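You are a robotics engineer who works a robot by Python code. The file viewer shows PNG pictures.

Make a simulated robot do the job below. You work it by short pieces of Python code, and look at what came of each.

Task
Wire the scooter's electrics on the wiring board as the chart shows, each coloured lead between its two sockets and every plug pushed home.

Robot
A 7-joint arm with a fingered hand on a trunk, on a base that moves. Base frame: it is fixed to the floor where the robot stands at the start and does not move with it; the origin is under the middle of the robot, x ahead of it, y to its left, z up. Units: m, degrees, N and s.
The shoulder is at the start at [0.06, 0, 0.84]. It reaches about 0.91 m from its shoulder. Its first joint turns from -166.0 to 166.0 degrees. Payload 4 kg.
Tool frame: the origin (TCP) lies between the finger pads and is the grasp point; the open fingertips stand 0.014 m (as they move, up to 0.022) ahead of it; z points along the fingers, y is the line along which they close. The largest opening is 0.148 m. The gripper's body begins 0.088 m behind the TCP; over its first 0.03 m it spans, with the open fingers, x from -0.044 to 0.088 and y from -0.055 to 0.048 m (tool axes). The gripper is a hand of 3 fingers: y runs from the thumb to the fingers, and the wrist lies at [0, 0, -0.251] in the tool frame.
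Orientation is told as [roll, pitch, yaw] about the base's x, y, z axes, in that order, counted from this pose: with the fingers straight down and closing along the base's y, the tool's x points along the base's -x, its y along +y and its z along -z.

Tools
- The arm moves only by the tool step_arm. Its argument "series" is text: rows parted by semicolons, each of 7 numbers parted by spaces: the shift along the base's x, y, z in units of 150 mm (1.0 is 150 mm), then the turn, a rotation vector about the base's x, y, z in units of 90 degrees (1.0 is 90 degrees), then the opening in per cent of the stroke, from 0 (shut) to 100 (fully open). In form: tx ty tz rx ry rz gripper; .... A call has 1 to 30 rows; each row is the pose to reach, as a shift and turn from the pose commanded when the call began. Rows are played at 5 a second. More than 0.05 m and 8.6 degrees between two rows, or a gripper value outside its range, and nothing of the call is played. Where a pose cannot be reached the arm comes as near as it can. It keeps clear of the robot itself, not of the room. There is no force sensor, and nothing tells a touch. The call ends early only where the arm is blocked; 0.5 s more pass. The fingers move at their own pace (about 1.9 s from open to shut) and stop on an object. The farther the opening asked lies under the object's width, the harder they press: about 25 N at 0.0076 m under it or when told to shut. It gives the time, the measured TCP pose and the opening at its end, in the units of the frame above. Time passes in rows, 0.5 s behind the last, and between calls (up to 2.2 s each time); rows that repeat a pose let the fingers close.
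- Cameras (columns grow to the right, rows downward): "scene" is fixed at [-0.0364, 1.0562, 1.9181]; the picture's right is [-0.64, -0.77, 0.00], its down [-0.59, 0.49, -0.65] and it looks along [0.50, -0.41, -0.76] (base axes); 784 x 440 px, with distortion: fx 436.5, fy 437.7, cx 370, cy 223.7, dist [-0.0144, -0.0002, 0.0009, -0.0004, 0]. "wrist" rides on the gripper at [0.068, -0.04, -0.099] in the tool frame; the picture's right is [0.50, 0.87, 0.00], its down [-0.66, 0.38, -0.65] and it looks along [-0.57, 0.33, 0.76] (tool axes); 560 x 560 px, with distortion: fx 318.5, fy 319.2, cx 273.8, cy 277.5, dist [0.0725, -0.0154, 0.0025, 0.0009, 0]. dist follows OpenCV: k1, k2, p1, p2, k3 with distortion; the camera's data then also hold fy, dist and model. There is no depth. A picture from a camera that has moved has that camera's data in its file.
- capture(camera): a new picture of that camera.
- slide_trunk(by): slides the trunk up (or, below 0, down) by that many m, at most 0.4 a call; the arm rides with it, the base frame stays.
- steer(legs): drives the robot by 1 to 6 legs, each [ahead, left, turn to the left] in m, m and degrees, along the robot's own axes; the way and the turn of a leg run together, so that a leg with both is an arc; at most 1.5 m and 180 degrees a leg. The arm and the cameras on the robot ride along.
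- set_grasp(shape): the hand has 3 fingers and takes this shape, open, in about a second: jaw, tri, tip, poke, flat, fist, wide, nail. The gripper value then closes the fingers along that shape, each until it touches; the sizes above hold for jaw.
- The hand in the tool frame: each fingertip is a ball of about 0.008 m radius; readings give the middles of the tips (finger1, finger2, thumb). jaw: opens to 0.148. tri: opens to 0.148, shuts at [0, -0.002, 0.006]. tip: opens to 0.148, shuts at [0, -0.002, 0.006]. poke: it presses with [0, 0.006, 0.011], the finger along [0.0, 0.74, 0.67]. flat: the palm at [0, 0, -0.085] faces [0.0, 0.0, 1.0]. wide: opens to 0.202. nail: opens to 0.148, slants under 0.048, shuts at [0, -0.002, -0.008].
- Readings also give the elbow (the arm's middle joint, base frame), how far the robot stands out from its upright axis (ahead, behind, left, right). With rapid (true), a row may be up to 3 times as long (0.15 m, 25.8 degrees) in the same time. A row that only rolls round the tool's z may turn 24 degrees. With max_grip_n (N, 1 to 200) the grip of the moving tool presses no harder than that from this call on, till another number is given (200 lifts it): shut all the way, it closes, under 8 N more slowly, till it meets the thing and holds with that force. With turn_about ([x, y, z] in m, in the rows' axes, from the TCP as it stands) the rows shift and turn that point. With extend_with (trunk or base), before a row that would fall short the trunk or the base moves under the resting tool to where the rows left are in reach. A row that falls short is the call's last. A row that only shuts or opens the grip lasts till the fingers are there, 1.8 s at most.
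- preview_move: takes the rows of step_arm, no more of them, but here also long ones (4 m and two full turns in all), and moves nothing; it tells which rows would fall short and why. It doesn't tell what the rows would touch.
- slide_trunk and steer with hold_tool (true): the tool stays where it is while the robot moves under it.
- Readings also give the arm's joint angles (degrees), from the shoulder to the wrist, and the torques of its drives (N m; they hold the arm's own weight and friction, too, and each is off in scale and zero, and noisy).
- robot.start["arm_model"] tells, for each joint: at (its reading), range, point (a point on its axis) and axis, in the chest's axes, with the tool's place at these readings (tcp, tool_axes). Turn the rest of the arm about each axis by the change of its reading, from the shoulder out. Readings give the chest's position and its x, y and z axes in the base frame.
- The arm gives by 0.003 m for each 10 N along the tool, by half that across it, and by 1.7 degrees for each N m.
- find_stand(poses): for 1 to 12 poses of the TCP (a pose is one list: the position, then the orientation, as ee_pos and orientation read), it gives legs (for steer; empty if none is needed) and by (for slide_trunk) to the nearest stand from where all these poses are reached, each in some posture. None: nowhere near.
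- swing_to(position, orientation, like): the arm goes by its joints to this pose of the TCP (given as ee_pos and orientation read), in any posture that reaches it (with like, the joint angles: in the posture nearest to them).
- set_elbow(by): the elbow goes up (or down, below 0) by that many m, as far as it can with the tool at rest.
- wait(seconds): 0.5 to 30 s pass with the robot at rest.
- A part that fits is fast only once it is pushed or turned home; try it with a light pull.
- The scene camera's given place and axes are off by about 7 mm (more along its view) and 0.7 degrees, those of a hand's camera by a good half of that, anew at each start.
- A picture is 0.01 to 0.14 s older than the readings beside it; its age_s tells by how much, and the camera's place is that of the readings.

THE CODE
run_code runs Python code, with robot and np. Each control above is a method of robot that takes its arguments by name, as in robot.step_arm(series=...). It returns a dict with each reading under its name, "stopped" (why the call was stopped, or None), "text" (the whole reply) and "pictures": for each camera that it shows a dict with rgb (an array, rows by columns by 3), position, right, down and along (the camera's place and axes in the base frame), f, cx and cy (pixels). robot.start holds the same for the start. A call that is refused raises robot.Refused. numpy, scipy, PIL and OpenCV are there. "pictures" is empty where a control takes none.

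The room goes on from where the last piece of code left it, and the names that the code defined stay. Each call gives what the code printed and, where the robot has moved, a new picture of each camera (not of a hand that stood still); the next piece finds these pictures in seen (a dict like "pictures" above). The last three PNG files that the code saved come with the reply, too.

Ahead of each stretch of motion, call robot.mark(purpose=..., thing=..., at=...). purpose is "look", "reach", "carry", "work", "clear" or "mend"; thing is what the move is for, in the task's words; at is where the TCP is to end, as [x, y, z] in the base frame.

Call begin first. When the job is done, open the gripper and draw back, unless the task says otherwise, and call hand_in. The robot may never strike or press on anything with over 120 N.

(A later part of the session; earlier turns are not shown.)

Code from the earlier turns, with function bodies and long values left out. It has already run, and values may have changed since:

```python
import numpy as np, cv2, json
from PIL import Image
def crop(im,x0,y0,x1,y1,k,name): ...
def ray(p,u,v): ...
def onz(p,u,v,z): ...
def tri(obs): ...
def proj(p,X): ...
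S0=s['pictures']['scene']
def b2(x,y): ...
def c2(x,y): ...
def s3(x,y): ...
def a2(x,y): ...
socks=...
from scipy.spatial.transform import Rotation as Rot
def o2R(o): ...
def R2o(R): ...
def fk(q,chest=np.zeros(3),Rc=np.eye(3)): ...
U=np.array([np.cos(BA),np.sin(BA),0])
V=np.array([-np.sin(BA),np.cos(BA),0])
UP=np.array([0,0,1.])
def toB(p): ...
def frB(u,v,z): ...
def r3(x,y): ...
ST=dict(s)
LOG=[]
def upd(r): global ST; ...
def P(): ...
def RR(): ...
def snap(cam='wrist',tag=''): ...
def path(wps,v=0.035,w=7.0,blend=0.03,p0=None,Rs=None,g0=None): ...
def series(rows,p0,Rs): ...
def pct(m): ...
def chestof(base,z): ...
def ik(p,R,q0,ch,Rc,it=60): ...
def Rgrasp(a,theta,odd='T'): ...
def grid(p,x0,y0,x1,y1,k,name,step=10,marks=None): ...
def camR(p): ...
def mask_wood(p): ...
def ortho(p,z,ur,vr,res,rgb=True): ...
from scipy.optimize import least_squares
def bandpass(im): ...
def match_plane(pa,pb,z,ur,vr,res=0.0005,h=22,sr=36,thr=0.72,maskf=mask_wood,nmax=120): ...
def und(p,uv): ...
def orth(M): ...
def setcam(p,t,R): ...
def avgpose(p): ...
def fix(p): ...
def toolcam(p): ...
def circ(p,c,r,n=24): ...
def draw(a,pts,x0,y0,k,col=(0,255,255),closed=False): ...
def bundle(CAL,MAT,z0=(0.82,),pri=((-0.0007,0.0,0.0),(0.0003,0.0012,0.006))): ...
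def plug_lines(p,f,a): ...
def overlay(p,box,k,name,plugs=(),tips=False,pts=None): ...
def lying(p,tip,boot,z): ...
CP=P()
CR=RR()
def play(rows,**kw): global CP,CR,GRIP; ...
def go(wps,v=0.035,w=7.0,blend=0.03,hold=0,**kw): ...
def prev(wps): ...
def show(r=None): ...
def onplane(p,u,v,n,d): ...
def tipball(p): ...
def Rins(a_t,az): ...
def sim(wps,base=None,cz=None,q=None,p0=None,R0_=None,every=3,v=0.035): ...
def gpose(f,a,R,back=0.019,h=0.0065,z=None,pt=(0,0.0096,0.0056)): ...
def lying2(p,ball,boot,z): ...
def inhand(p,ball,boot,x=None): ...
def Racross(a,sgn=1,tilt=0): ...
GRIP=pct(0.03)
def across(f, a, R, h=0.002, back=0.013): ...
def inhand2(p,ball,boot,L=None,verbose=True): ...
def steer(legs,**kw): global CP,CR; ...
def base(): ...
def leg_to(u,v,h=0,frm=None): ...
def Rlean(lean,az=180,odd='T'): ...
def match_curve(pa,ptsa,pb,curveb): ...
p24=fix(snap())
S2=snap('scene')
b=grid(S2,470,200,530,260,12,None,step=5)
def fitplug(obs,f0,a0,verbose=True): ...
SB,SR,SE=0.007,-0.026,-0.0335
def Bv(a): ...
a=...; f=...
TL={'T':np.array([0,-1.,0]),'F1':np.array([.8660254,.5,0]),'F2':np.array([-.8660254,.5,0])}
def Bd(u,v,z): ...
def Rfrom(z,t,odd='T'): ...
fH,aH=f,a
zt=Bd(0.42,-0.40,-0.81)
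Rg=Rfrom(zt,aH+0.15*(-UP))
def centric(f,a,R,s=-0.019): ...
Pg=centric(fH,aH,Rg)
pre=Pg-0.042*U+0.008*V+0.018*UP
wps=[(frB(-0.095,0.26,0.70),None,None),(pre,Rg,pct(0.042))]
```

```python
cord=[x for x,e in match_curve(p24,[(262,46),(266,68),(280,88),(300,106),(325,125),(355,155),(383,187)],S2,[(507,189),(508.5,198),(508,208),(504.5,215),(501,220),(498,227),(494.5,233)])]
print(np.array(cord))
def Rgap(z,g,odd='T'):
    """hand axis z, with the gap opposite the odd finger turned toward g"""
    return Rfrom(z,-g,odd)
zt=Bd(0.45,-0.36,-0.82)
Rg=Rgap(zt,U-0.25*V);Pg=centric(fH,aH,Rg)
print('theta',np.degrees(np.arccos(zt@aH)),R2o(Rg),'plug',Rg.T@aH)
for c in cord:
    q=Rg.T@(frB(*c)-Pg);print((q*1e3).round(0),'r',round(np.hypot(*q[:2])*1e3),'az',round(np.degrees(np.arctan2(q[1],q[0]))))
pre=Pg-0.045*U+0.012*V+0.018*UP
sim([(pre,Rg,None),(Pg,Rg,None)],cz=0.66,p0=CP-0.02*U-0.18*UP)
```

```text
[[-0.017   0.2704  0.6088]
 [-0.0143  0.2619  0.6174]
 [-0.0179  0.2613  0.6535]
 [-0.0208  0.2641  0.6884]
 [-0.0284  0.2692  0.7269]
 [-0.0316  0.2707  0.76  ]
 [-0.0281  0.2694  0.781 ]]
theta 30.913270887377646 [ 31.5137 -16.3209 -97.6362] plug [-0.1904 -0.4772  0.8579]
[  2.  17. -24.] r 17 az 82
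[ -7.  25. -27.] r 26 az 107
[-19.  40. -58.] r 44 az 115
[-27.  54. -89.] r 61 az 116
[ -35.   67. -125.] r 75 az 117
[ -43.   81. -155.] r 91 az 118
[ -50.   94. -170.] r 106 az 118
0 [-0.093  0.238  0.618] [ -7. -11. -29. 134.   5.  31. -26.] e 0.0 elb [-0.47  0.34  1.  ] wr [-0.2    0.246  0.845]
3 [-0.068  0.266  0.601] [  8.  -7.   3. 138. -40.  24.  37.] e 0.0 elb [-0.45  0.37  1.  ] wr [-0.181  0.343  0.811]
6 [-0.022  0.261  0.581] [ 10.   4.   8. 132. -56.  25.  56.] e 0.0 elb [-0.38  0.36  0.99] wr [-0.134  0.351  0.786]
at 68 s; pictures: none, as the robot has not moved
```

```python
def trunk(by,**kw):
    global CP
    z0=ST['chest position'][2];r=upd(robot.slide_trunk(by=by,**kw))
    if r['stopped']: print('STOPPED',r['stopped'])
    if not kw.get('hold_tool'): CP=CP+(ST['chest position'][2]-z0)*UP
    return r
trunk(-0.18);show()
r=go([(pre,Rg,pct(0.042))],v=0.02,w=6);show()
p25=fix(snap())
overlay(p25,(160,130,400,330),5,'a.png',[(fH,aH)],tips=True)
```

```text
t 70.6 stopped None B [-0.0727  0.2351  0.6209] ori [24.8, 0.1, -84.1] open 0.0452 meas-cmd mm [2.2 0.3 2.6] [ 0.1  0.2 -0.5]
  q [-10.7, -7.1, -33.8, 129.6, 10.3, 33.9, -30.9] tq [-0.07, -3.41, 0.28, -6.51, 0.22, -0.59, -0.02] chest z 0.6594
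  tips [[25.8, 16.0, 5.3], [-26.0, 14.6, 5.9], [0.0, -31.1, 5.7]]
t 72.0 stopped None B [-0.0652  0.273   0.6023] ori [31.7, -16.3, -97.8] open 0.0431 meas-cmd mm [1.4 0.5 3.3] [-0.  -0.2 -0.1]
  q [2.0, -6.4, 2.6, 138.7, -49.8, 28.0, 50.7] tq [0.07, -4.08, 0.13, -6.3, -0.18, -0.06, -0.01] chest z 0.6594
  tips [[24.6, 14.7, 6.1], [-24.6, 15.0, 6.1], [0.5, -29.7, 5.8]]
at 72 s; pictures: scene, wrist, a.png
```

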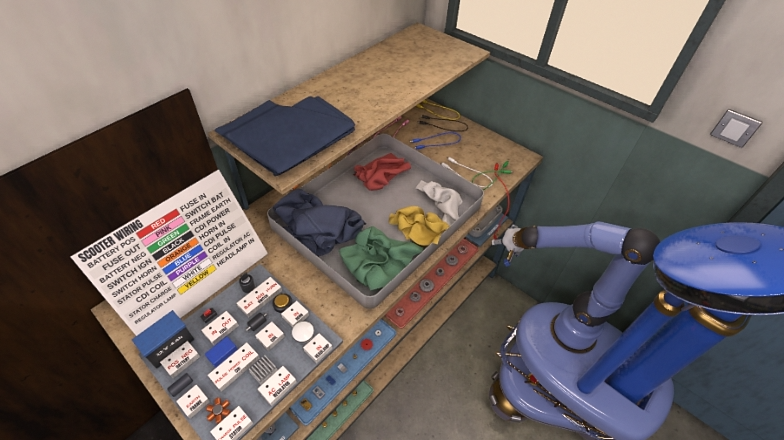

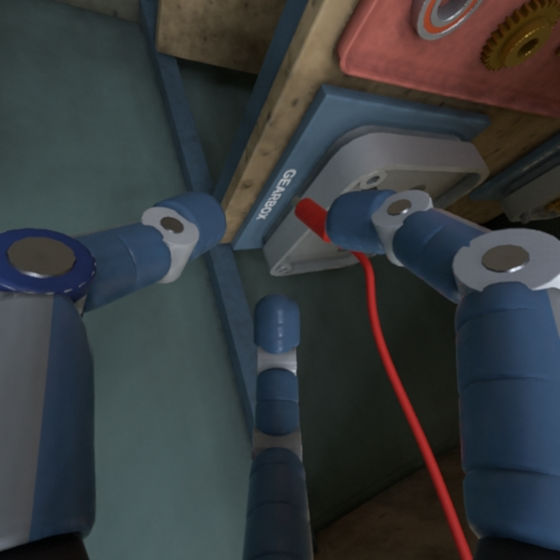

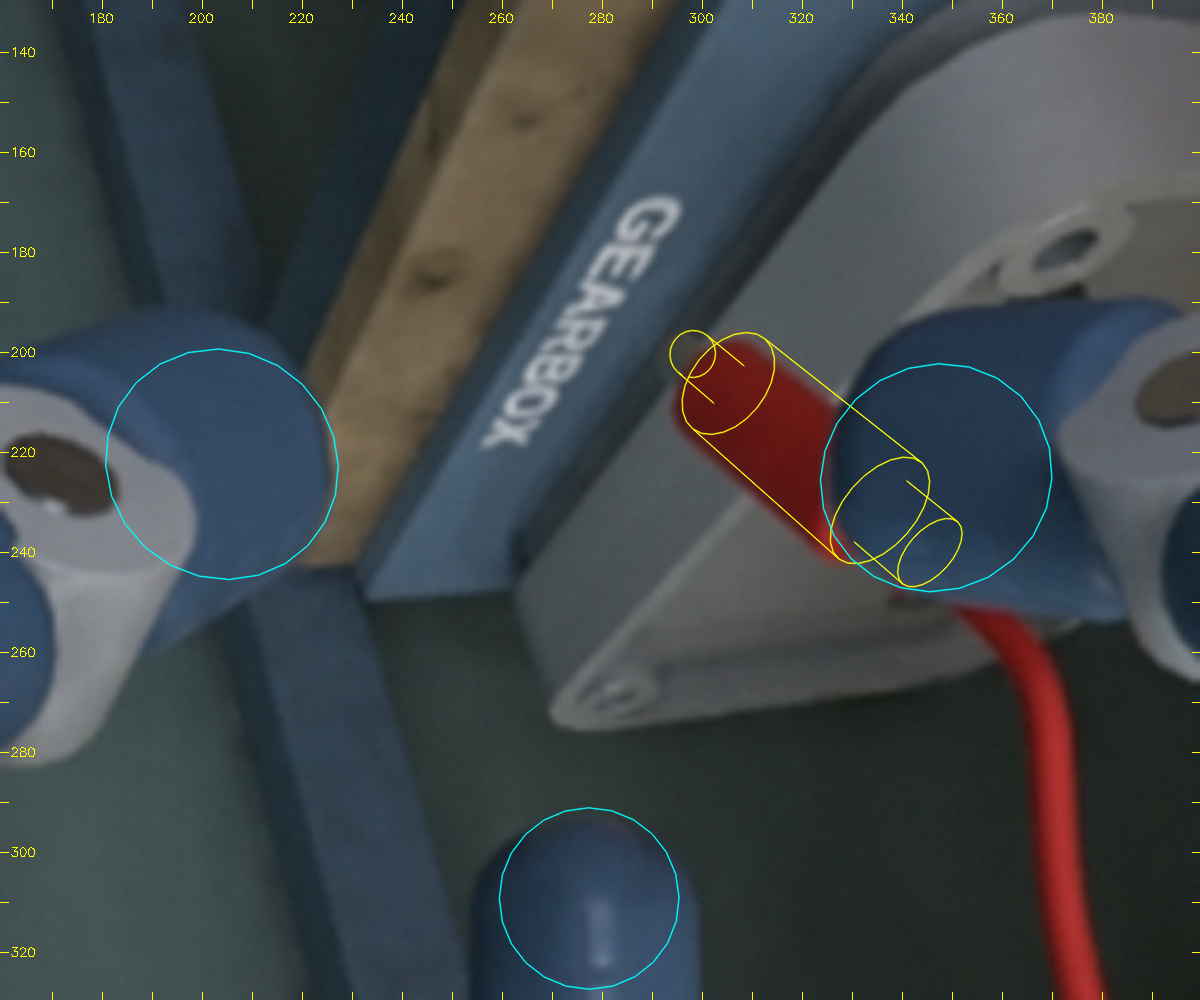

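```python
def sync(p=None,k=0.75):
    global CP,CR
    t,R=(P(),RR()) if p is None else (p['P'],p['R'])
    CP=CP+k*(t-CP);CR=Rot.from_rotvec(k*Rot.from_matrix(R@CR.T).as_rotvec()).as_matrix()@CR
sync(p25)
fH,aH=fitplug([(p24,SE,251.5,46,1),(p24,SR,245.5,48,1),(p24,0,229.5,52,1),(p24,SB,225,52.5,1),(p25,0,303.5,208,1),(p25,'l',334,232.5,1),(p25,SB,297,202,1.5)],fH,aH)
print(toB(fH),Bv(aH))
Pg=centric(fH,aH,Rg,-0.020)
r=go([(Pg-0.018*U+0.004*UP,Rg,None),(Pg,Rg,pct(0.036))],v=0.014,blend=0.008);show()
p26=fix(snap())
overlay(p26,(170,140,390,330),5,'a.png',[(fH,aH)],tips=True)
```

```text
res [-0.4  0.4  0.2 -0.3 -0.8 -0.2 -0.5  0.3  0.9  0.  -0.1  0.  -0. ] sd mm [0.5 0.4 0.6] deg [0.9 1.2]
[-0.0212  0.2497  0.5602] [-0.081  -0.4594 -0.8845]
t 73.7 stopped None B [-0.022   0.2609  0.5844] ori [31.5, -16.3, -97.9] open 0.0368 meas-cmd mm [ 0.3 -0.1  1.6] [ 0.   0.  -0.3]
  q [3.3, 2.8, 1.7, 132.7, -54.6, 25.1, 54.2] tq [0.43, -6.07, 0.0, -5.82, -0.21, -0.25, 0.03] chest z 0.6594
  tips [[21.8, 11.4, 5.3], [-22.3, 11.9, 4.8], [-0.1, -24.2, 4.2]]
at 74 s; pictures: scene, wrist, a.png
```

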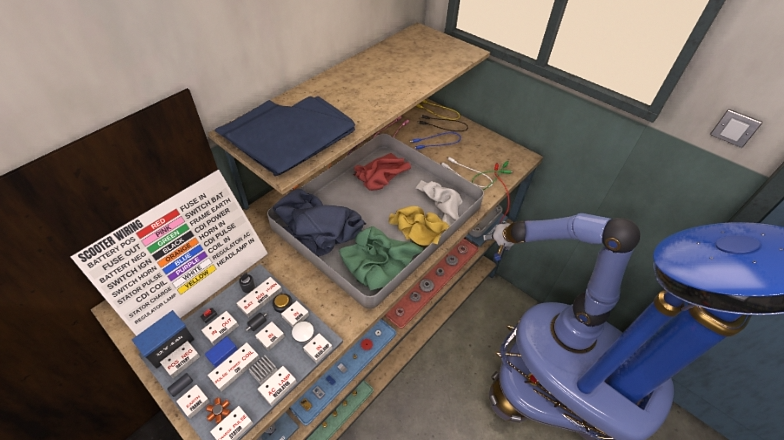

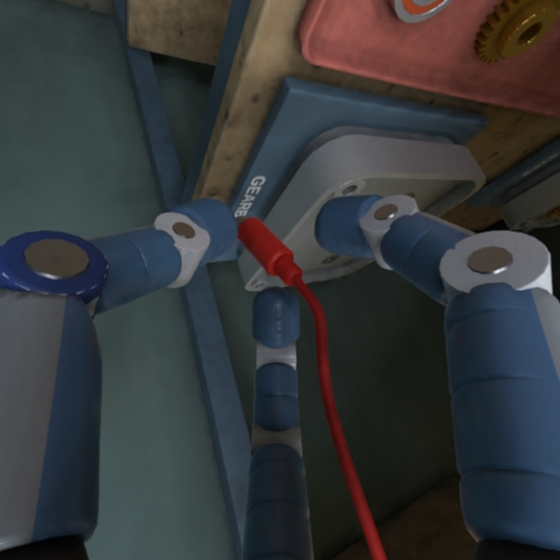

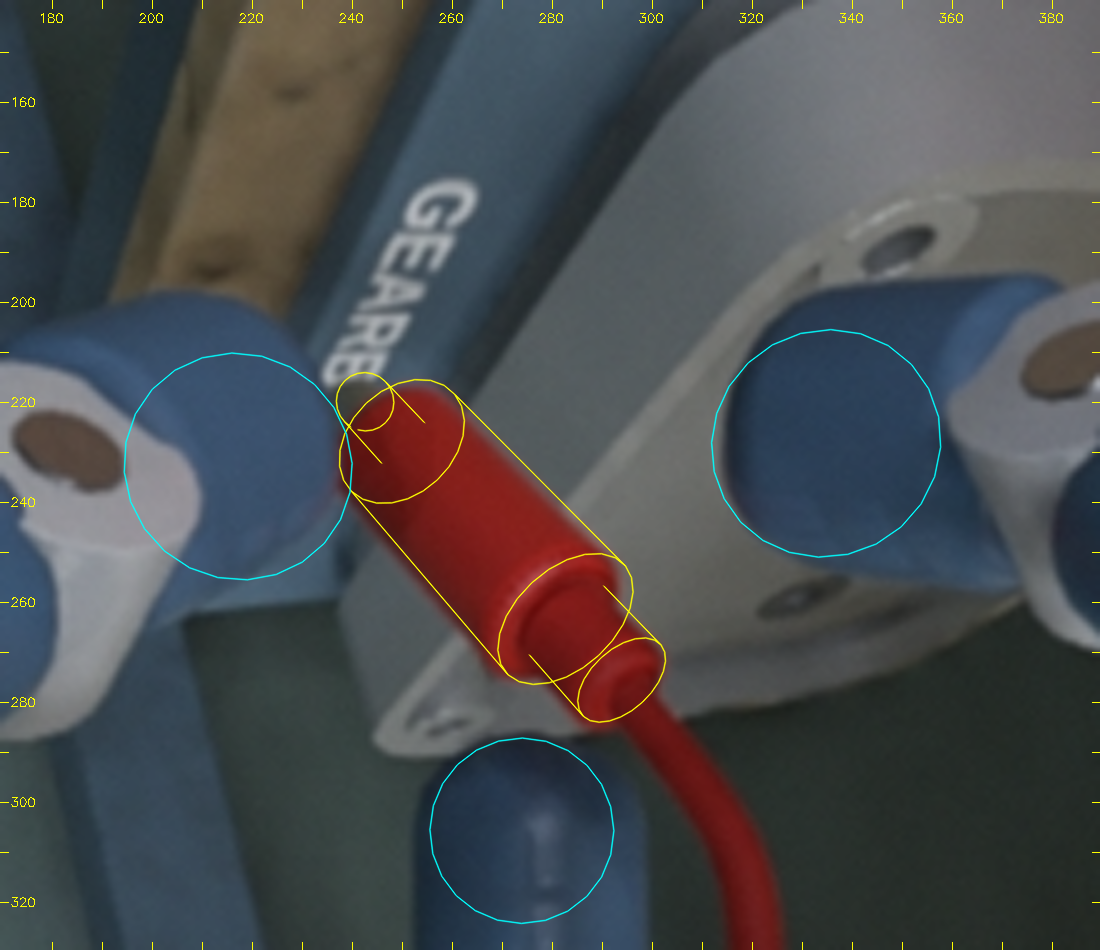

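```python
pn=CP+0.0035*aH
r=play([(pn,CR,GRIP),(pn,CR,0)],max_grip_n=20);show()
p27=fix(snap())
overlay(p27,(200,190,350,320),8,'a.png',tips=True)
```

```text
t 75.4 stopped None B [-0.0218  0.2587  0.5808] ori [31.5, -16.3, -97.9] open 0.0094 meas-cmd mm [ 0.8 -0.6  1.1] [ 0.   0.  -0.3]
  q [3.4, 3.2, 1.5, 133.1, -56.0, 24.4, 55.5] tq [0.05, -5.89, 0.08, -6.01, -0.1, -0.1, 0.0] chest z 0.6594
  tips [[7.7, 4.7, 5.0], [-11.2, 6.3, 6.4], [-0.5, -12.7, 6.4]]
at 76 s; pictures: scene, wrist, a.png
```

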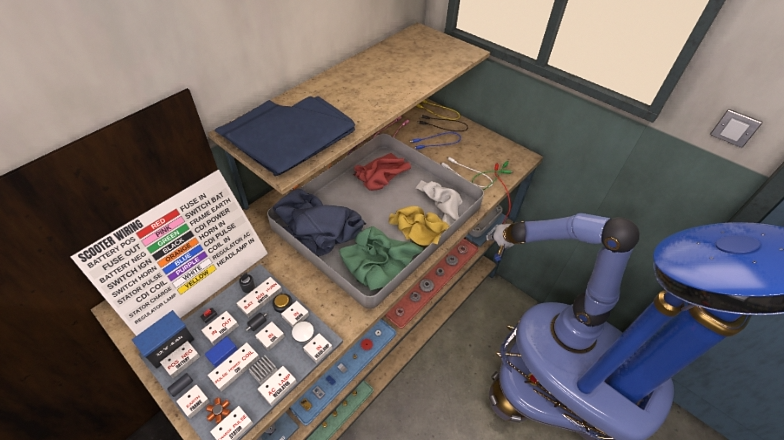

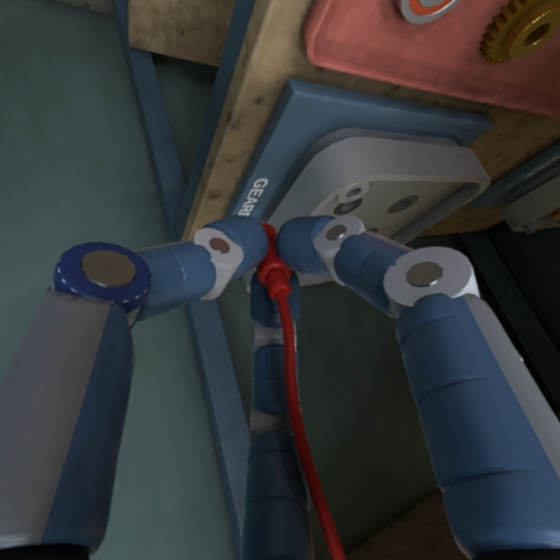

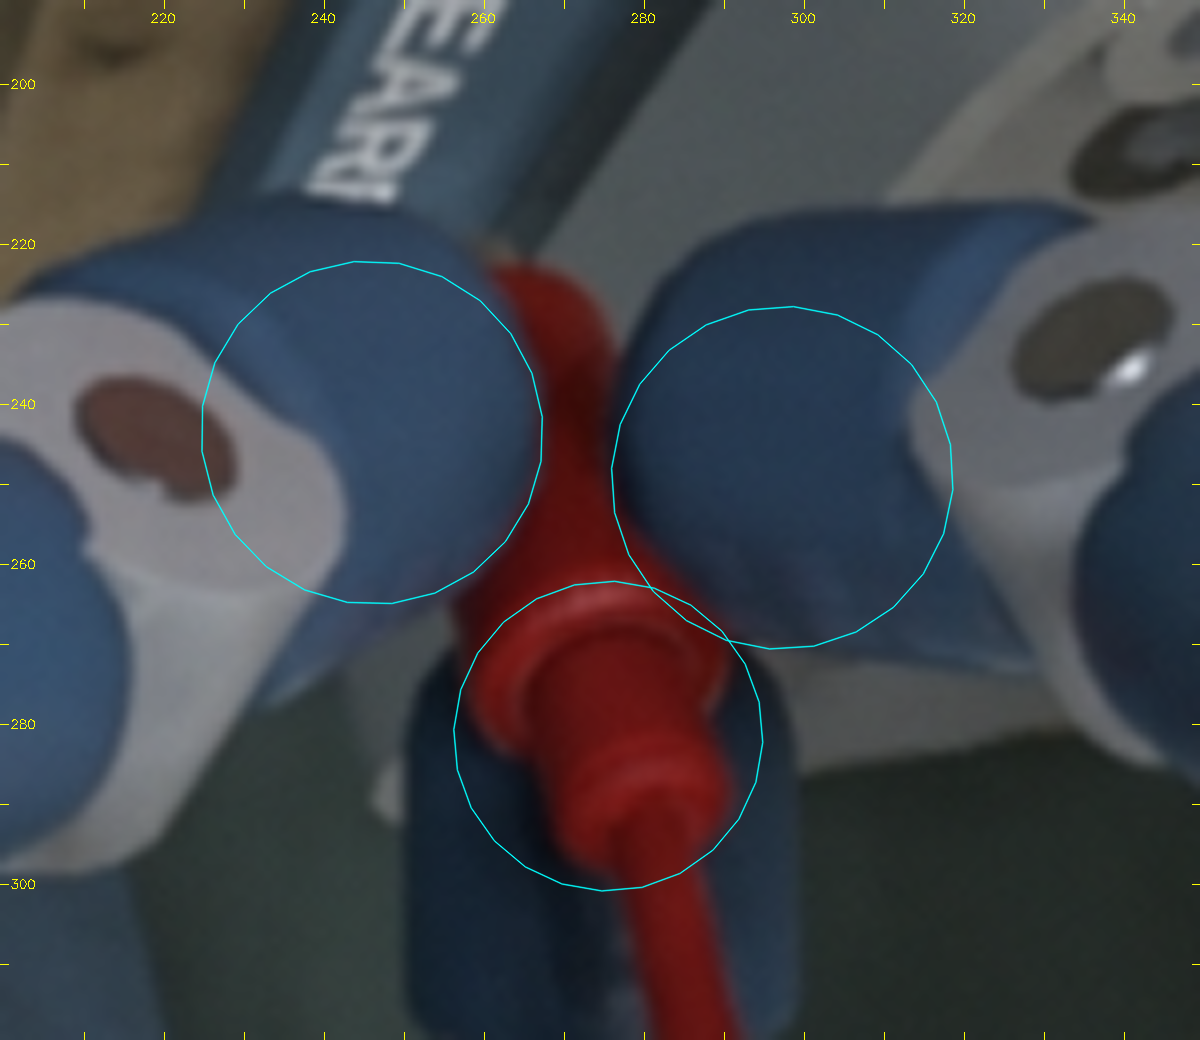

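```python
def fithand(p,obs,f0=(0,0,0.024),a0=(0,0,1),name='a.png',box=(215,195,335,315),k=8,extra=(),dtip=0.011):
    TC=toolcam(p);tips=p['tips']
    a0=np.array(a0,float);a0/=np.linalg.norm(a0);e1=np.cross(a0,[.81,.5,.1]);e1/=np.linalg.norm(e1);e2=np.cross(a0,e1)
    def un(x):
        a=a0+x[3]*e1+x[4]*e2;return np.array(f0)+x[:3]*0.03,a/np.linalg.norm(a)
    def F(x):
        f,a=un(x);r=[]
        for o in obs:
            if o[0]=='w':
                c=f+o[1]*a;n=np.cross(a,c-TC['position']);n/=np.linalg.norm(n);q=proj(TC,[c+0.006*n,c-0.006*n]);r.append([(np.linalg.norm(q[0]-q[1])-o[2])/o[3]])
            elif o[0]=='l':
                q=proj(TC,[f,f-0.026*a]);t=q[1]-q[0];t/=np.linalg.norm(t);d=np.array(o[1:3])-q[0];r.append([(d[0]*t[1]-d[1]*t[0])/o[3]])
            else: r.append((proj(TC,f+o[0]*a)[0]-o[1:3])/o[3])
        d=np.linalg.norm((tips-f)-np.outer((tips-f)@a,a),axis=1)
        r.append((d-d.mean())/0.0007);r.append([(d.mean()-dtip)/0.001])
        for (c,s_,u,v,sg) in extra: r.append((proj(c,p['P']+p['R']@(f+s_*a))[0]-[u,v])/sg)
        return np.concatenate(r+[x*0.05])
    sol=least_squares(F,np.zeros(5));f,a=un(sol.x);sd=np.sqrt(np.diag(np.linalg.inv(sol.jac.T@sol.jac)))
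    print('res',sol.fun[:-5].round(1),'sd mm',(sd[:3]*30).round(1),'deg',np.degrees(sd[3:]).round(1))
    print('f',(f*1e3).round(1),'a',a.round(3),'theta',round(np.degrees(np.arccos(a[2])),1),'tips along',((tips-f)@a*1e3).round(1),'dist',(np.linalg.norm((tips-f)-np.outer((tips-f)@a,a),axis=1)*1e3).round(1))
    if name: overlay(TC,box,k,name,[(f,a)])
    return f,a
f_,a_=fithand(p27,[(SE,280,291,1),(SR,274,274,1),(0,264.5,233.5,1),('w',SR,33.5,1)])
```

```text
res [-1.  -1.   1.2  1.4 -0.4 -0.2 -1.1 -0.4  0.3  0.1  0.4] sd mm [0.5 0.4 0.7] deg [1.3 1. ]
f [-2.4 -4.3 22.8] a [-0.021 -0.193  0.981] theta 11.2 tips along [-19.4 -18.  -14.5] dist [11.1 11.7 11.5]
at 76 s; pictures: a.png
```

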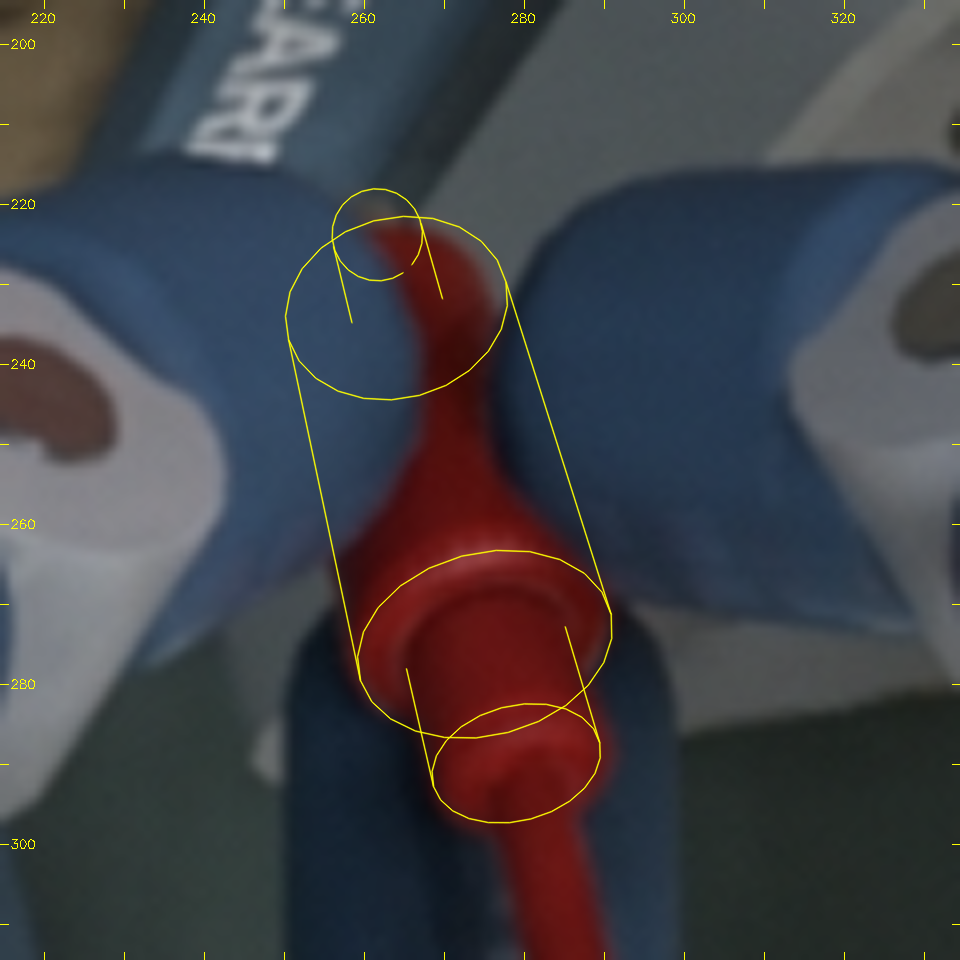

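```python
robot.mark(purpose='carry',thing='red lead, first plug to FUSE IN',at=frB(0.283,1.275,0.873).tolist())
sync(p27)
Ri=Rins(a_,180);print(R2o(Ri))
r=go([(frB(-0.075,0.26,0.66),Rlean(25),0)],v=0.025)
trunk(0.28);show()
wps=[(frB(-0.04,0.27,1.05),Ri,0),(frB(0.04,0.27,1.17),Ri,0)]
sim(wps)
r=go(wps,v=0.025);show()
p28=fix(snap())
overlay(toolcam(p28),(215,195,335,315),6,'a.png',[(f_,a_)])
S1=snap('scene');grid(S1,440,50,600,210,6,'b.png')
```

```text
[ 11.1356   1.1971 -89.6586]
t 81.3 stopped None B [-0.0757  0.2616  0.9391] ori [24.8, 0.4, -83.5] open 0.0112 meas-cmd mm [-0.9  1.5 -0.3] [0.4 0.2 0.1]
  q [4.0, -11.5, -14.9, 127.1, 8.2, 41.0, -24.6] tq [0.27, -3.98, 0.54, -7.78, 0.06, -0.46, 0.01] chest z 0.9388
  tips [[7.8, 3.7, 4.3], [-10.2, 6.3, 5.6], [0.3, -12.7, 5.4]]
0 [-0.072  0.261  0.949] [  4. -10. -14. 124.   7.  44. -23.] e 0.0 elb [-0.47  0.36  1.28] wr [-0.173  0.261  1.178]
3 [-0.045  0.268  1.032] [  4.  -2. -11.  98.   3.  70. -11.] e 0.0 elb [-0.42  0.35  1.28] wr [-0.104  0.269  1.276]
6 [0.004 0.27  1.116] [  5.  11. -11.  68.   5.  90.  -8.] e 0.0 elb [-0.35  0.35  1.26] wr [-0.045  0.27   1.362]
9 [0.04 0.27 1.17] [  7.  26. -11.  35.   8. 108.  -7.] e 0.0 elb [-0.27  0.33  1.23] wr [-0.009  0.27   1.416]
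t 84.5 stopped None B [0.0381 0.2696 1.17  ] ori [10.9, 1.5, -89.8] open 0.011 meas-cmd mm [-1.9 -0.6  0. ] [ 0.3  0.2 -0.1]
  q [7.1, 24.9, -10.3, 36.8, 8.0, 107.9, -6.7] tq [0.3, -9.82, -0.43, -5.57, 0.06, -0.37, -0.01] chest z 0.9388
  tips [[5.8, 1.6, 3.0], [-8.1, 7.1, 4.5], [-0.1, -11.5, 4.8]]
at 85 s; pictures: scene, wrist, a.png, b.png
```

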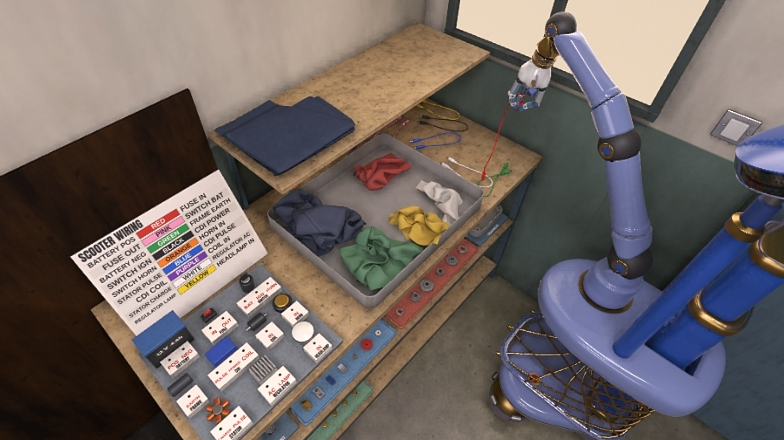

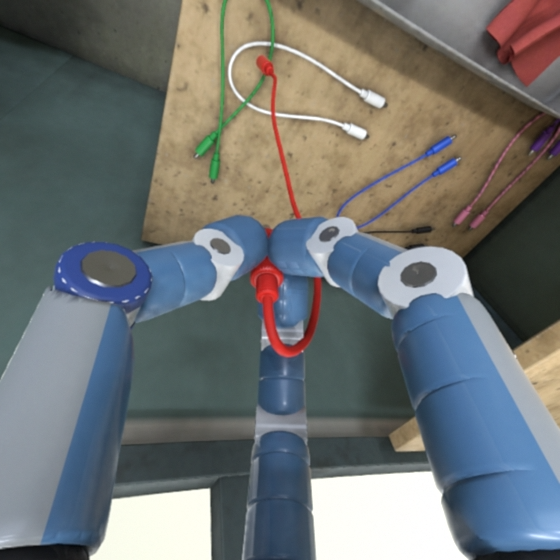

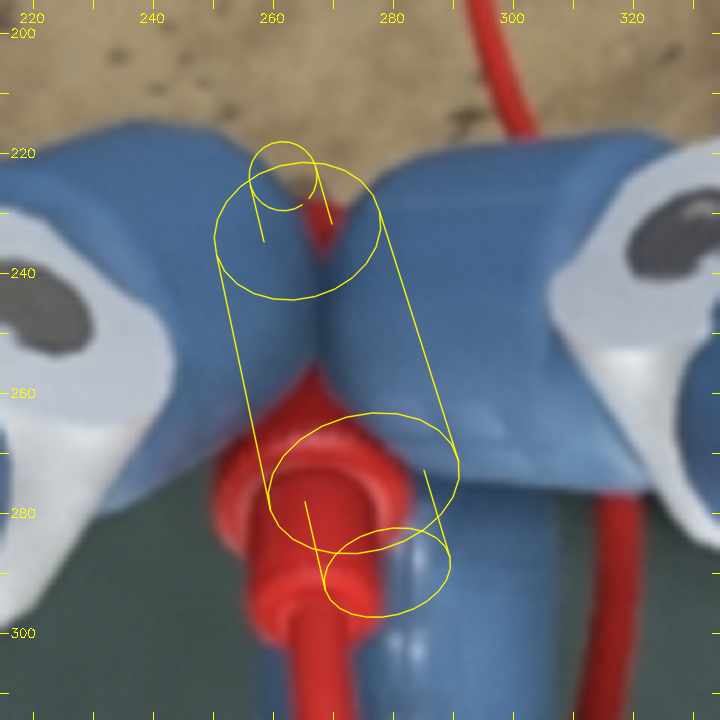

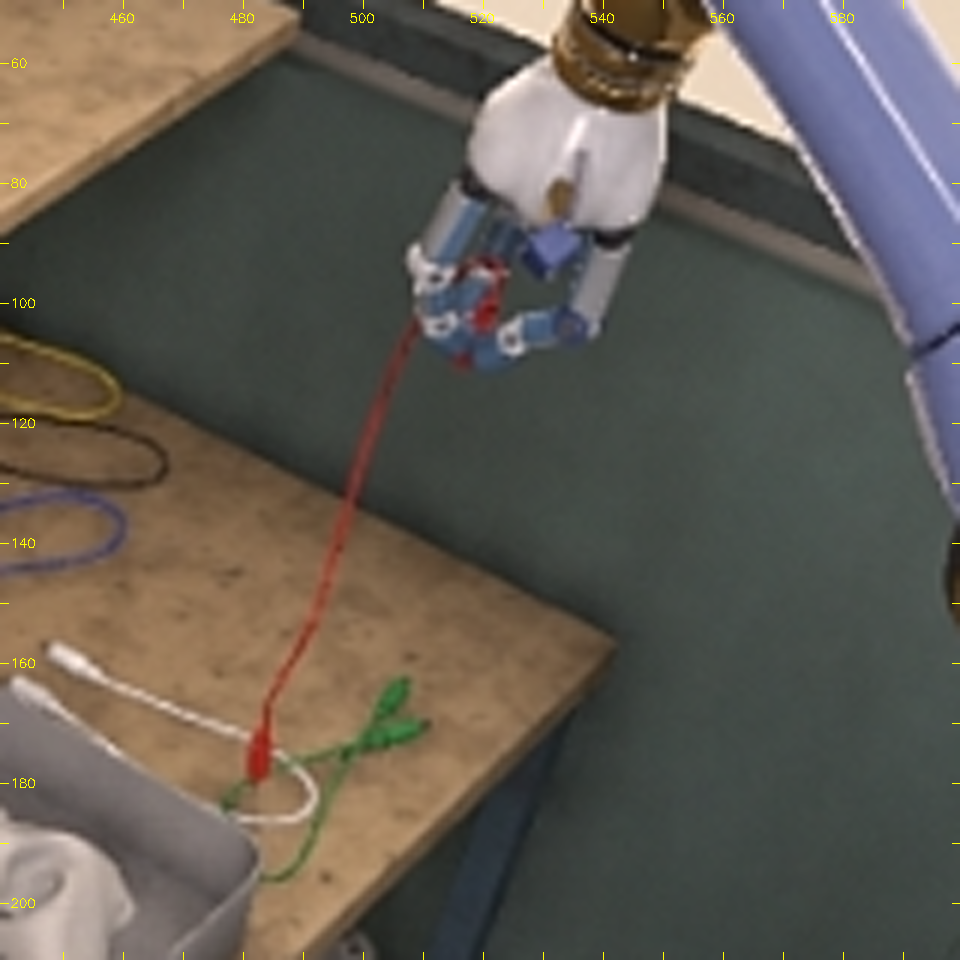

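```python
p29=fix(snap())
f2_,a2_=fithand(p29,[(SE,267,294,1),(SR,266.5,277.5,1),(0,265,238.5,3),('w',SR,33.5,1)])
for L in LOG[-14:]:
    if 'fingertips' in L: print(L['time_s'],L['opening'],np.round(np.array(L['fingertips'])*1e3,1).tolist())
```

```text
res [-0.  -0.8  0.1  1.1  0.2 -0.5 -0.9  0.2  0.1 -0.3 -0.8] sd mm [1.1 0.9 0.9] deg [2.7 2.2]
f [-3.4 -3.1 22.1] a [ 0.021 -0.051  0.998] theta 3.2 tips along [-19.1 -18.2 -16.8] dist [10.3 10.2 10. ]
70.6 0.0452 [[25.8, 16.0, 5.3], [-26.0, 14.6, 5.9], [0.0, -31.1, 5.7]]
72.0 0.0431 [[24.6, 14.7, 6.1], [-24.6, 15.0, 6.1], [0.5, -29.7, 5.8]]
73.7 0.0368 [[21.8, 11.4, 5.3], [-22.3, 11.9, 4.8], [-0.1, -24.2, 4.2]]
75.4 0.0094 [[7.7, 4.7, 5.0], [-11.2, 6.3, 6.4], [-0.5, -12.7, 6.4]]
77.3 0.0113 [[6.9, 3.9, 4.1], [-10.2, 6.3, 5.6], [-0.5, -12.2, 5.3]]
81.3 0.0112 [[7.8, 3.7, 4.3], [-10.2, 6.3, 5.6], [0.3, -12.7, 5.4]]
84.5 0.011 [[5.8, 1.6, 3.0], [-8.1, 7.1, 4.5], [-0.1, -11.5, 4.8]]
at 87 s; pictures: a.png
```

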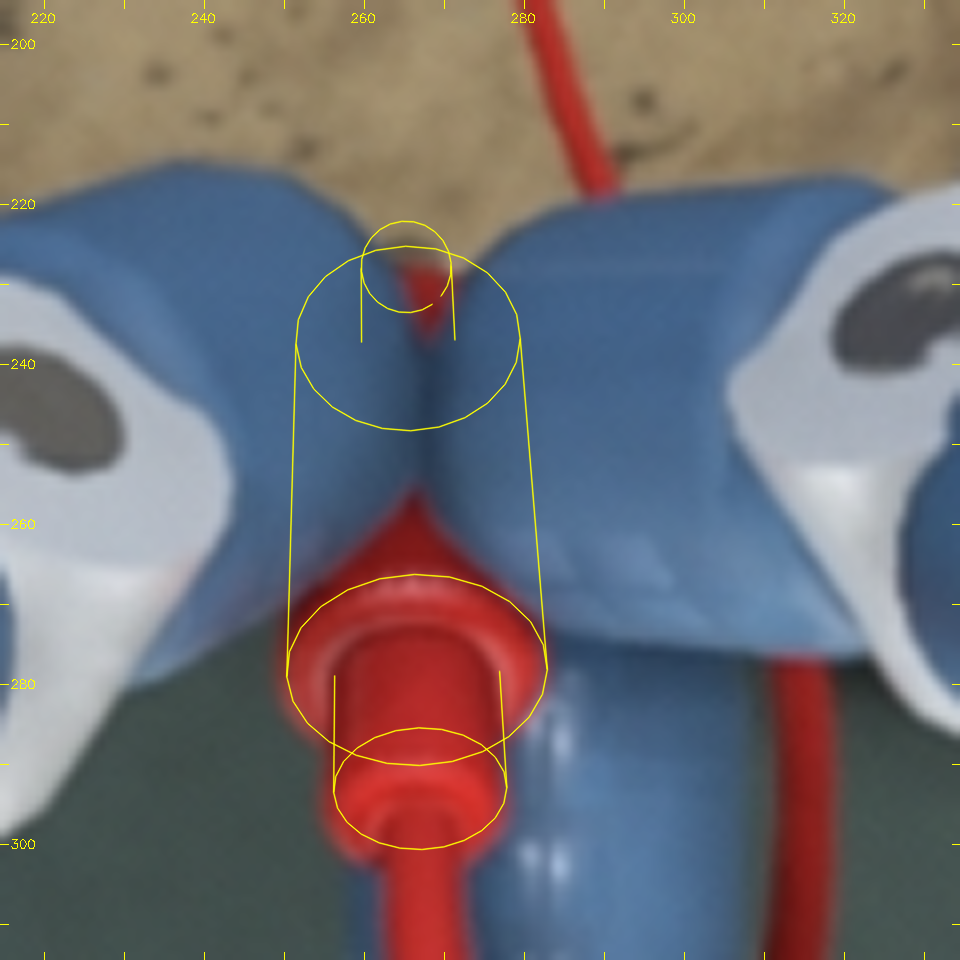

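```python
f_,a_=f2_,a2_
trunk(0.12)
steer([leg_to(-0.42,1.2)]);show();print(base())
p30=fix(snap())
overlay(toolcam(p30),(215,195,335,315),6,'a.png',[(f_,a_)])
```

```text
t 94.9 stopped None B [0.1246 1.1064 1.2898] ori [10.8, 1.6, -89.9] open 0.011 meas-cmd mm [-0.3  0.4 -1.2] [ 0.4  0.3 -0.2]
  q [7.2, 24.3, -9.6, 38.0, 7.5, 107.3, -6.6] tq [0.15, -9.78, -0.31, -6.12, 0.05, -0.22, -0.01] chest z 1.0597
  tips [[6.0, 2.2, 4.0], [-8.1, 7.1, 4.5], [-0.1, -11.5, 4.8]]
[-0.4156  1.1981 -0.1   ]
at 95 s; pictures: scene, wrist, a.png
```

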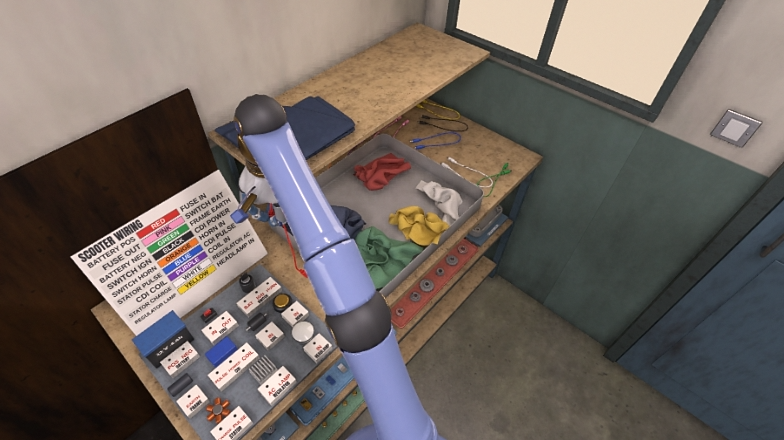

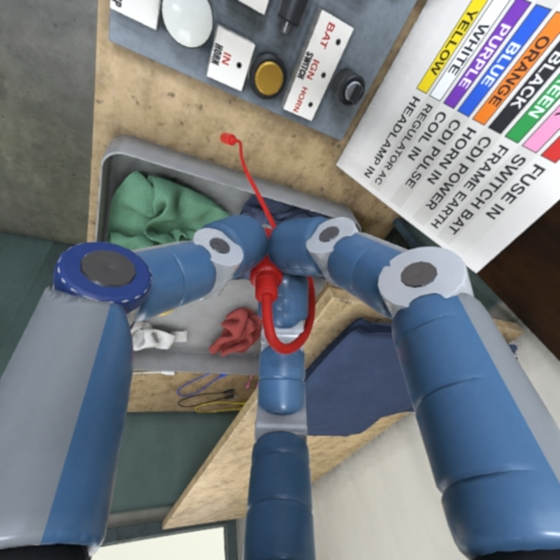

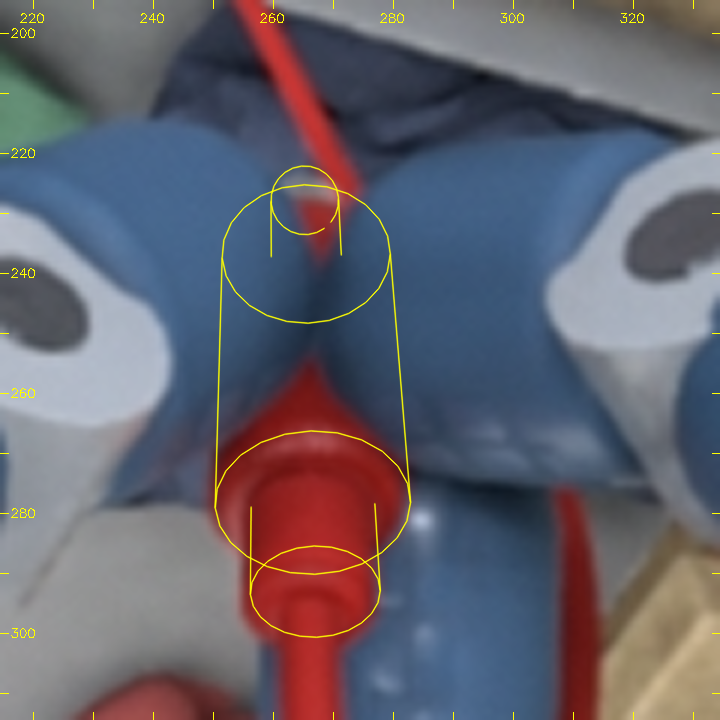

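```python
def Rvert(a_t,gap):
    """plug axis a_t (tool) straight down; the gap between fingers 1 and 2 toward bench azimuth gap"""
    a_t=np.array(a_t,float);a_t/=np.linalg.norm(a_t);h=np.array([0,1.,0]);h=h-a_t*(h@a_t);h/=np.linalg.norm(h)
    H=np.cos(np.radians(gap))*U+np.sin(np.radians(gap))*V
    return np.array([-UP,H,np.cross(-UP,H)]).T@np.array([a_t,h,np.cross(a_t,h)])
sync(p30)
wps=[(frB(0.02,1.27,1.24),Rvert(a_,75),0)]
qq=sim(wps+[(frB(-0.06,1.275,1.03),Rvert(a_,130),0),(frB(0.1,1.275,0.94),None,0),(frB(0.283,1.275,0.91),None,0)])
r=go(wps,v=0.025,w=6);show()
p31=fix(snap())
grid(p31,0,0,560,560,2,'a.png',step=20)
```

```text
0 [0.122 1.11  1.289] [  7.  24.  -9.  39.   7. 107.  -8.] e 0.0 elb [-0.19  1.17  1.35] wr [0.075 1.109 1.535]
3 [0.099 1.147 1.277] [  4.  17.  -6.  52.   5. 103. -22.] e 0.0 elb [-0.23  1.18  1.37] wr [0.058 1.138 1.525]
6 [0.073 1.188 1.265] [  2.  11.  -2.  62.   4. 100. -37.] e 0.0 elb [-0.26  1.19  1.38] wr [0.042 1.175 1.513]
9 [0.046 1.229 1.252] [ -1.   7.   2.  69.   3.  99. -51.] e 0.0 elb [-0.28  1.2   1.39] wr [0.027 1.215 1.502]
12 [0.02  1.267 1.235] [ -4.   4.   5.  76.   2.  97. -65.] e 0.0 elb [-0.3   1.21  1.39] wr [0.011 1.255 1.485]
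15 [-0.009  1.272  1.163] [ -4.  -2.   6.  96.   3.  85. -86.] e 0.0 elb [-0.33  1.2   1.4 ] wr [-0.014  1.258  1.413]
18 [-0.039  1.274  1.085] [  -5.   -6.    6.  113.    4.   72. -106.] e 0.0 elb [-0.35  1.2   1.4 ] wr [-0.038  1.26   1.335]
21 [-0.034  1.275  1.015] [  -6.   -0.    5.  121.    4.   60. -121.] e 0.0 elb [-0.32  1.2   1.4 ] wr [-0.03   1.262  1.266]
24 [0.055 1.275 0.966] [  -5.   17.    4.  108.    2.   56. -122.] e 0.0 elb [-0.22  1.21  1.37] wr [0.059 1.262 1.216]
27 [0.149 1.275 0.932] [  -5.   34.    4.   88.    1.   59. -123.] e 0.0 elb [-0.14  1.22  1.32] wr [0.153 1.262 1.182]
30 [0.25  1.275 0.915] [  -5.   54.    3.   54.    1.   73. -124.] e 0.0 elb [-0.06  1.22  1.23] wr [0.254 1.262 1.166]
32 [0.283 1.275 0.91 ] [  -5.   65.    3.   33.    1.   83. -124.] e 0.0 elb [-0.04  1.23  1.17] wr [0.287 1.262 1.16 ]
t 100.9 stopped None B [0.0186 1.2683 1.2385] ori [2.9, -1.0, -8.7] open 0.011 meas-cmd mm [-1.2 -1.8 -1.5] [-0.   0.2 -0. ]
  q [-4.3, 3.9, 6.0, 75.4, 1.8, 98.5, -64.5] tq [0.61, -6.19, -0.08, -7.15, 0.11, 0.07, 0.01] chest z 1.0597
  tips [[6.2, 2.3, 3.1], [-8.1, 7.1, 4.5], [-0.1, -11.5, 4.8]]
at 101 s; pictures: scene, wrist, a.png
```

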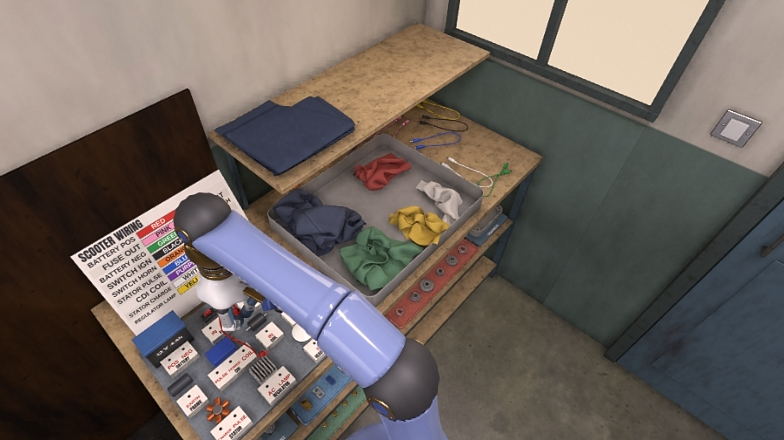

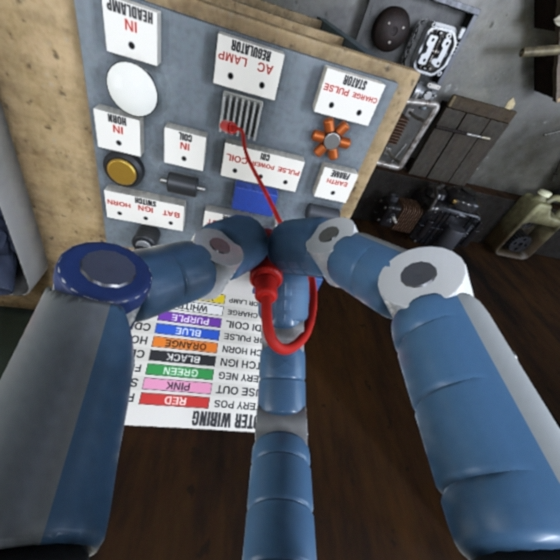

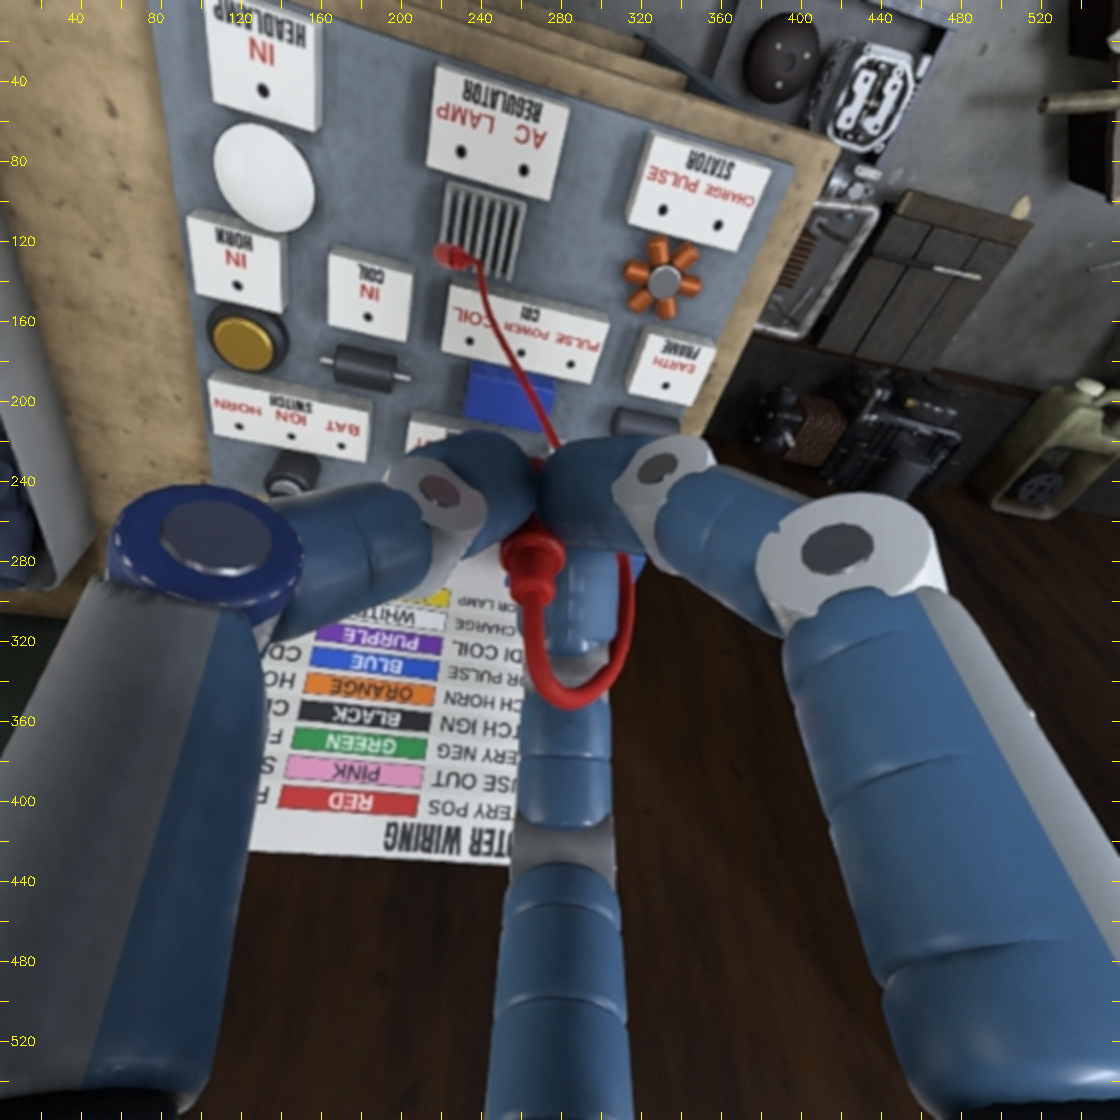

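```python
SK={k:onz(S0,*a2(*q),0.85) for k,q in socks.items()}
def blob(p,uv,rad,search=None):
    """centre of the dark hole near uv; rad is its radius in px"""
    g=p['rgb'].astype(np.float32).max(2);search=int(search or max(6,rad*2))
    x,y=int(round(uv[0])),int(round(uv[1]));m=search+int(3*rad)+3
    if x-m<0 or y-m<0 or x+m>=g.shape[1] or y+m>=g.shape[0]: return None
    w=g[y-m:y+m+1,x-m:x+m+1];d=cv2.GaussianBlur(w,(0,0),rad*1.6)-cv2.GaussianBlur(w,(0,0),rad*0.6)
    c=d[m-search:m+search+1,m-search:m+search+1];j,i=np.unravel_index(c.argmax(),c.shape);cx,cy=m-search+i,m-search+j
    yy,xx=np.mgrid[:w.shape[0],:w.shape[1]]
    for _ in range(3):
        rr=np.hypot(xx-cx,yy-cy);ring=w[(rr>rad*1.5+1)&(rr<rad*1.9+2)];bg=np.median(ring);lo=w[rr<max(1,rad*0.5)].mean()
        if lo>0.55*bg or np.percentile(ring,10)<0.7*bg: return None
        wt=np.clip((bg*0.85-w)/(bg*0.85-lo*1.2),0,1)*(rr<rad*1.5+1);cx,cy=(wt*xx).sum()/wt.sum(),(wt*yy).sum()/wt.sum()
    return np.array([x-m+cx,y-m+cy,np.sqrt(wt.sum()/np.pi)])
def holes(p,names=None,search=None):
    o={}
    for k in (names or SK):
        c=(SK[k]-p['position'])@np.array(p['along'])
        if c<0.05: continue
        uv=proj(p,SK[k])[0];b=blob(p,uv,max(1.2,0.003*p['f']/c),search)
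        if b is not None: o[k]=b
    return o
BV=[p30,p31]
sync(p31)
r=go([(frB(-0.06,1.275,1.14),Rvert(a_,110),0),(frB(-0.05,1.275,1.02),Rvert(a_,130),0),(frB(0.03,1.275,0.98),None,0)],v=0.025,w=6);show()
p32=fix(snap());BV.append(p32)
for p in BV: print({k:v.round(1).tolist() for k,v in holes(p,search=9).items()})
```

```text
t 107.1 stopped None B [0.029  1.2776 0.9812] ori [3.2, -1.0, 46.3] open 0.0 meas-cmd mm [-1.3  2.5  1.2] [ 0.   0.3 -0. ]
  q [-6.9, 12.0, 3.4, 112.0, 3.1, 56.7, -121.8] tq [0.22, -8.02, 0.22, -6.35, 0.04, -0.03, 0.0] chest z 1.0597
  tips [[5.0, 3.3, 8.4], [-5.9, 3.0, 8.3], [-0.5, -6.9, 6.5]]
{'SW_BAT': [337.7, 41.5, 2.4], 'SW_IGN': [323.0, 74.7, 2.2], 'SW_HORN': [310.1, 104.1, 2.0], 'HORN_IN': [238.6, 64.7, 2.3]}
{'SW_BAT': [170.3, 222.5, 1.6], 'SW_IGN': [145.2, 217.8, 1.6], 'SW_HORN': [119.1, 212.7, 1.7], 'EARTH': [332.4, 192.4, 1.7], 'CDI_PULSE': [284.9, 181.7, 1.8], 'CDI_COIL': [234.4, 170.1, 1.9], 'COIL_IN': [183.5, 158.1, 1.9], 'HORN_IN': [118.3, 142.3, 2.1], 'ST_CHARGE': [358.6, 112.2, 2.2], 'ST_PULSE': [331.0, 104.6, 2.3], 'REG_AC': [261.4, 84.8, 2.5], 'REG_LAMP': [230.1, 75.4, 2.6], 'LAMP_IN': [131.1, 44.9, 2.9]}
{'BAT_NEG': [62.3, 319.6, 2.5]}
at 107 s; pictures: scene, wrist
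```

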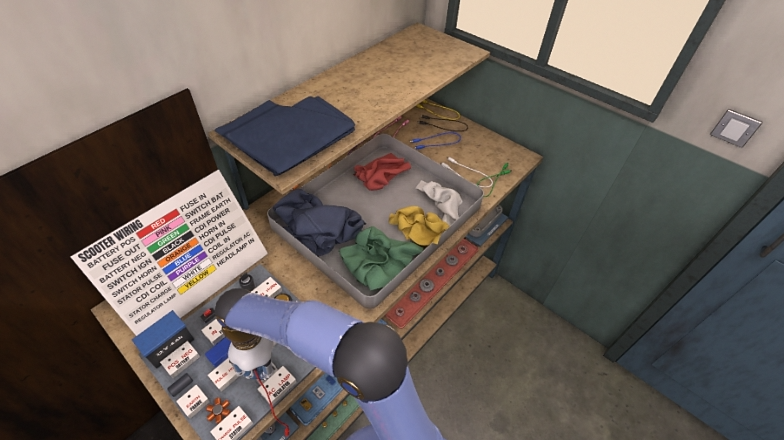

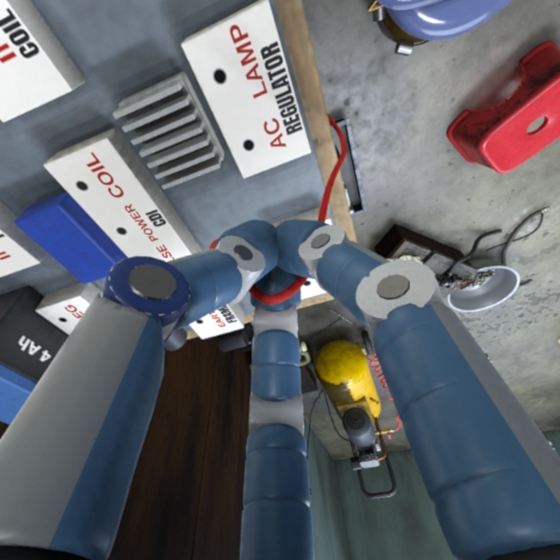

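```python
S1=snap('scene');p33=fix(snap())
grid(S1,210,330,320,440,8,'b.png');grid(p33,180,100,380,340,4,'a.png')
```

```text
at 109 s; pictures: b.png, a.png
```

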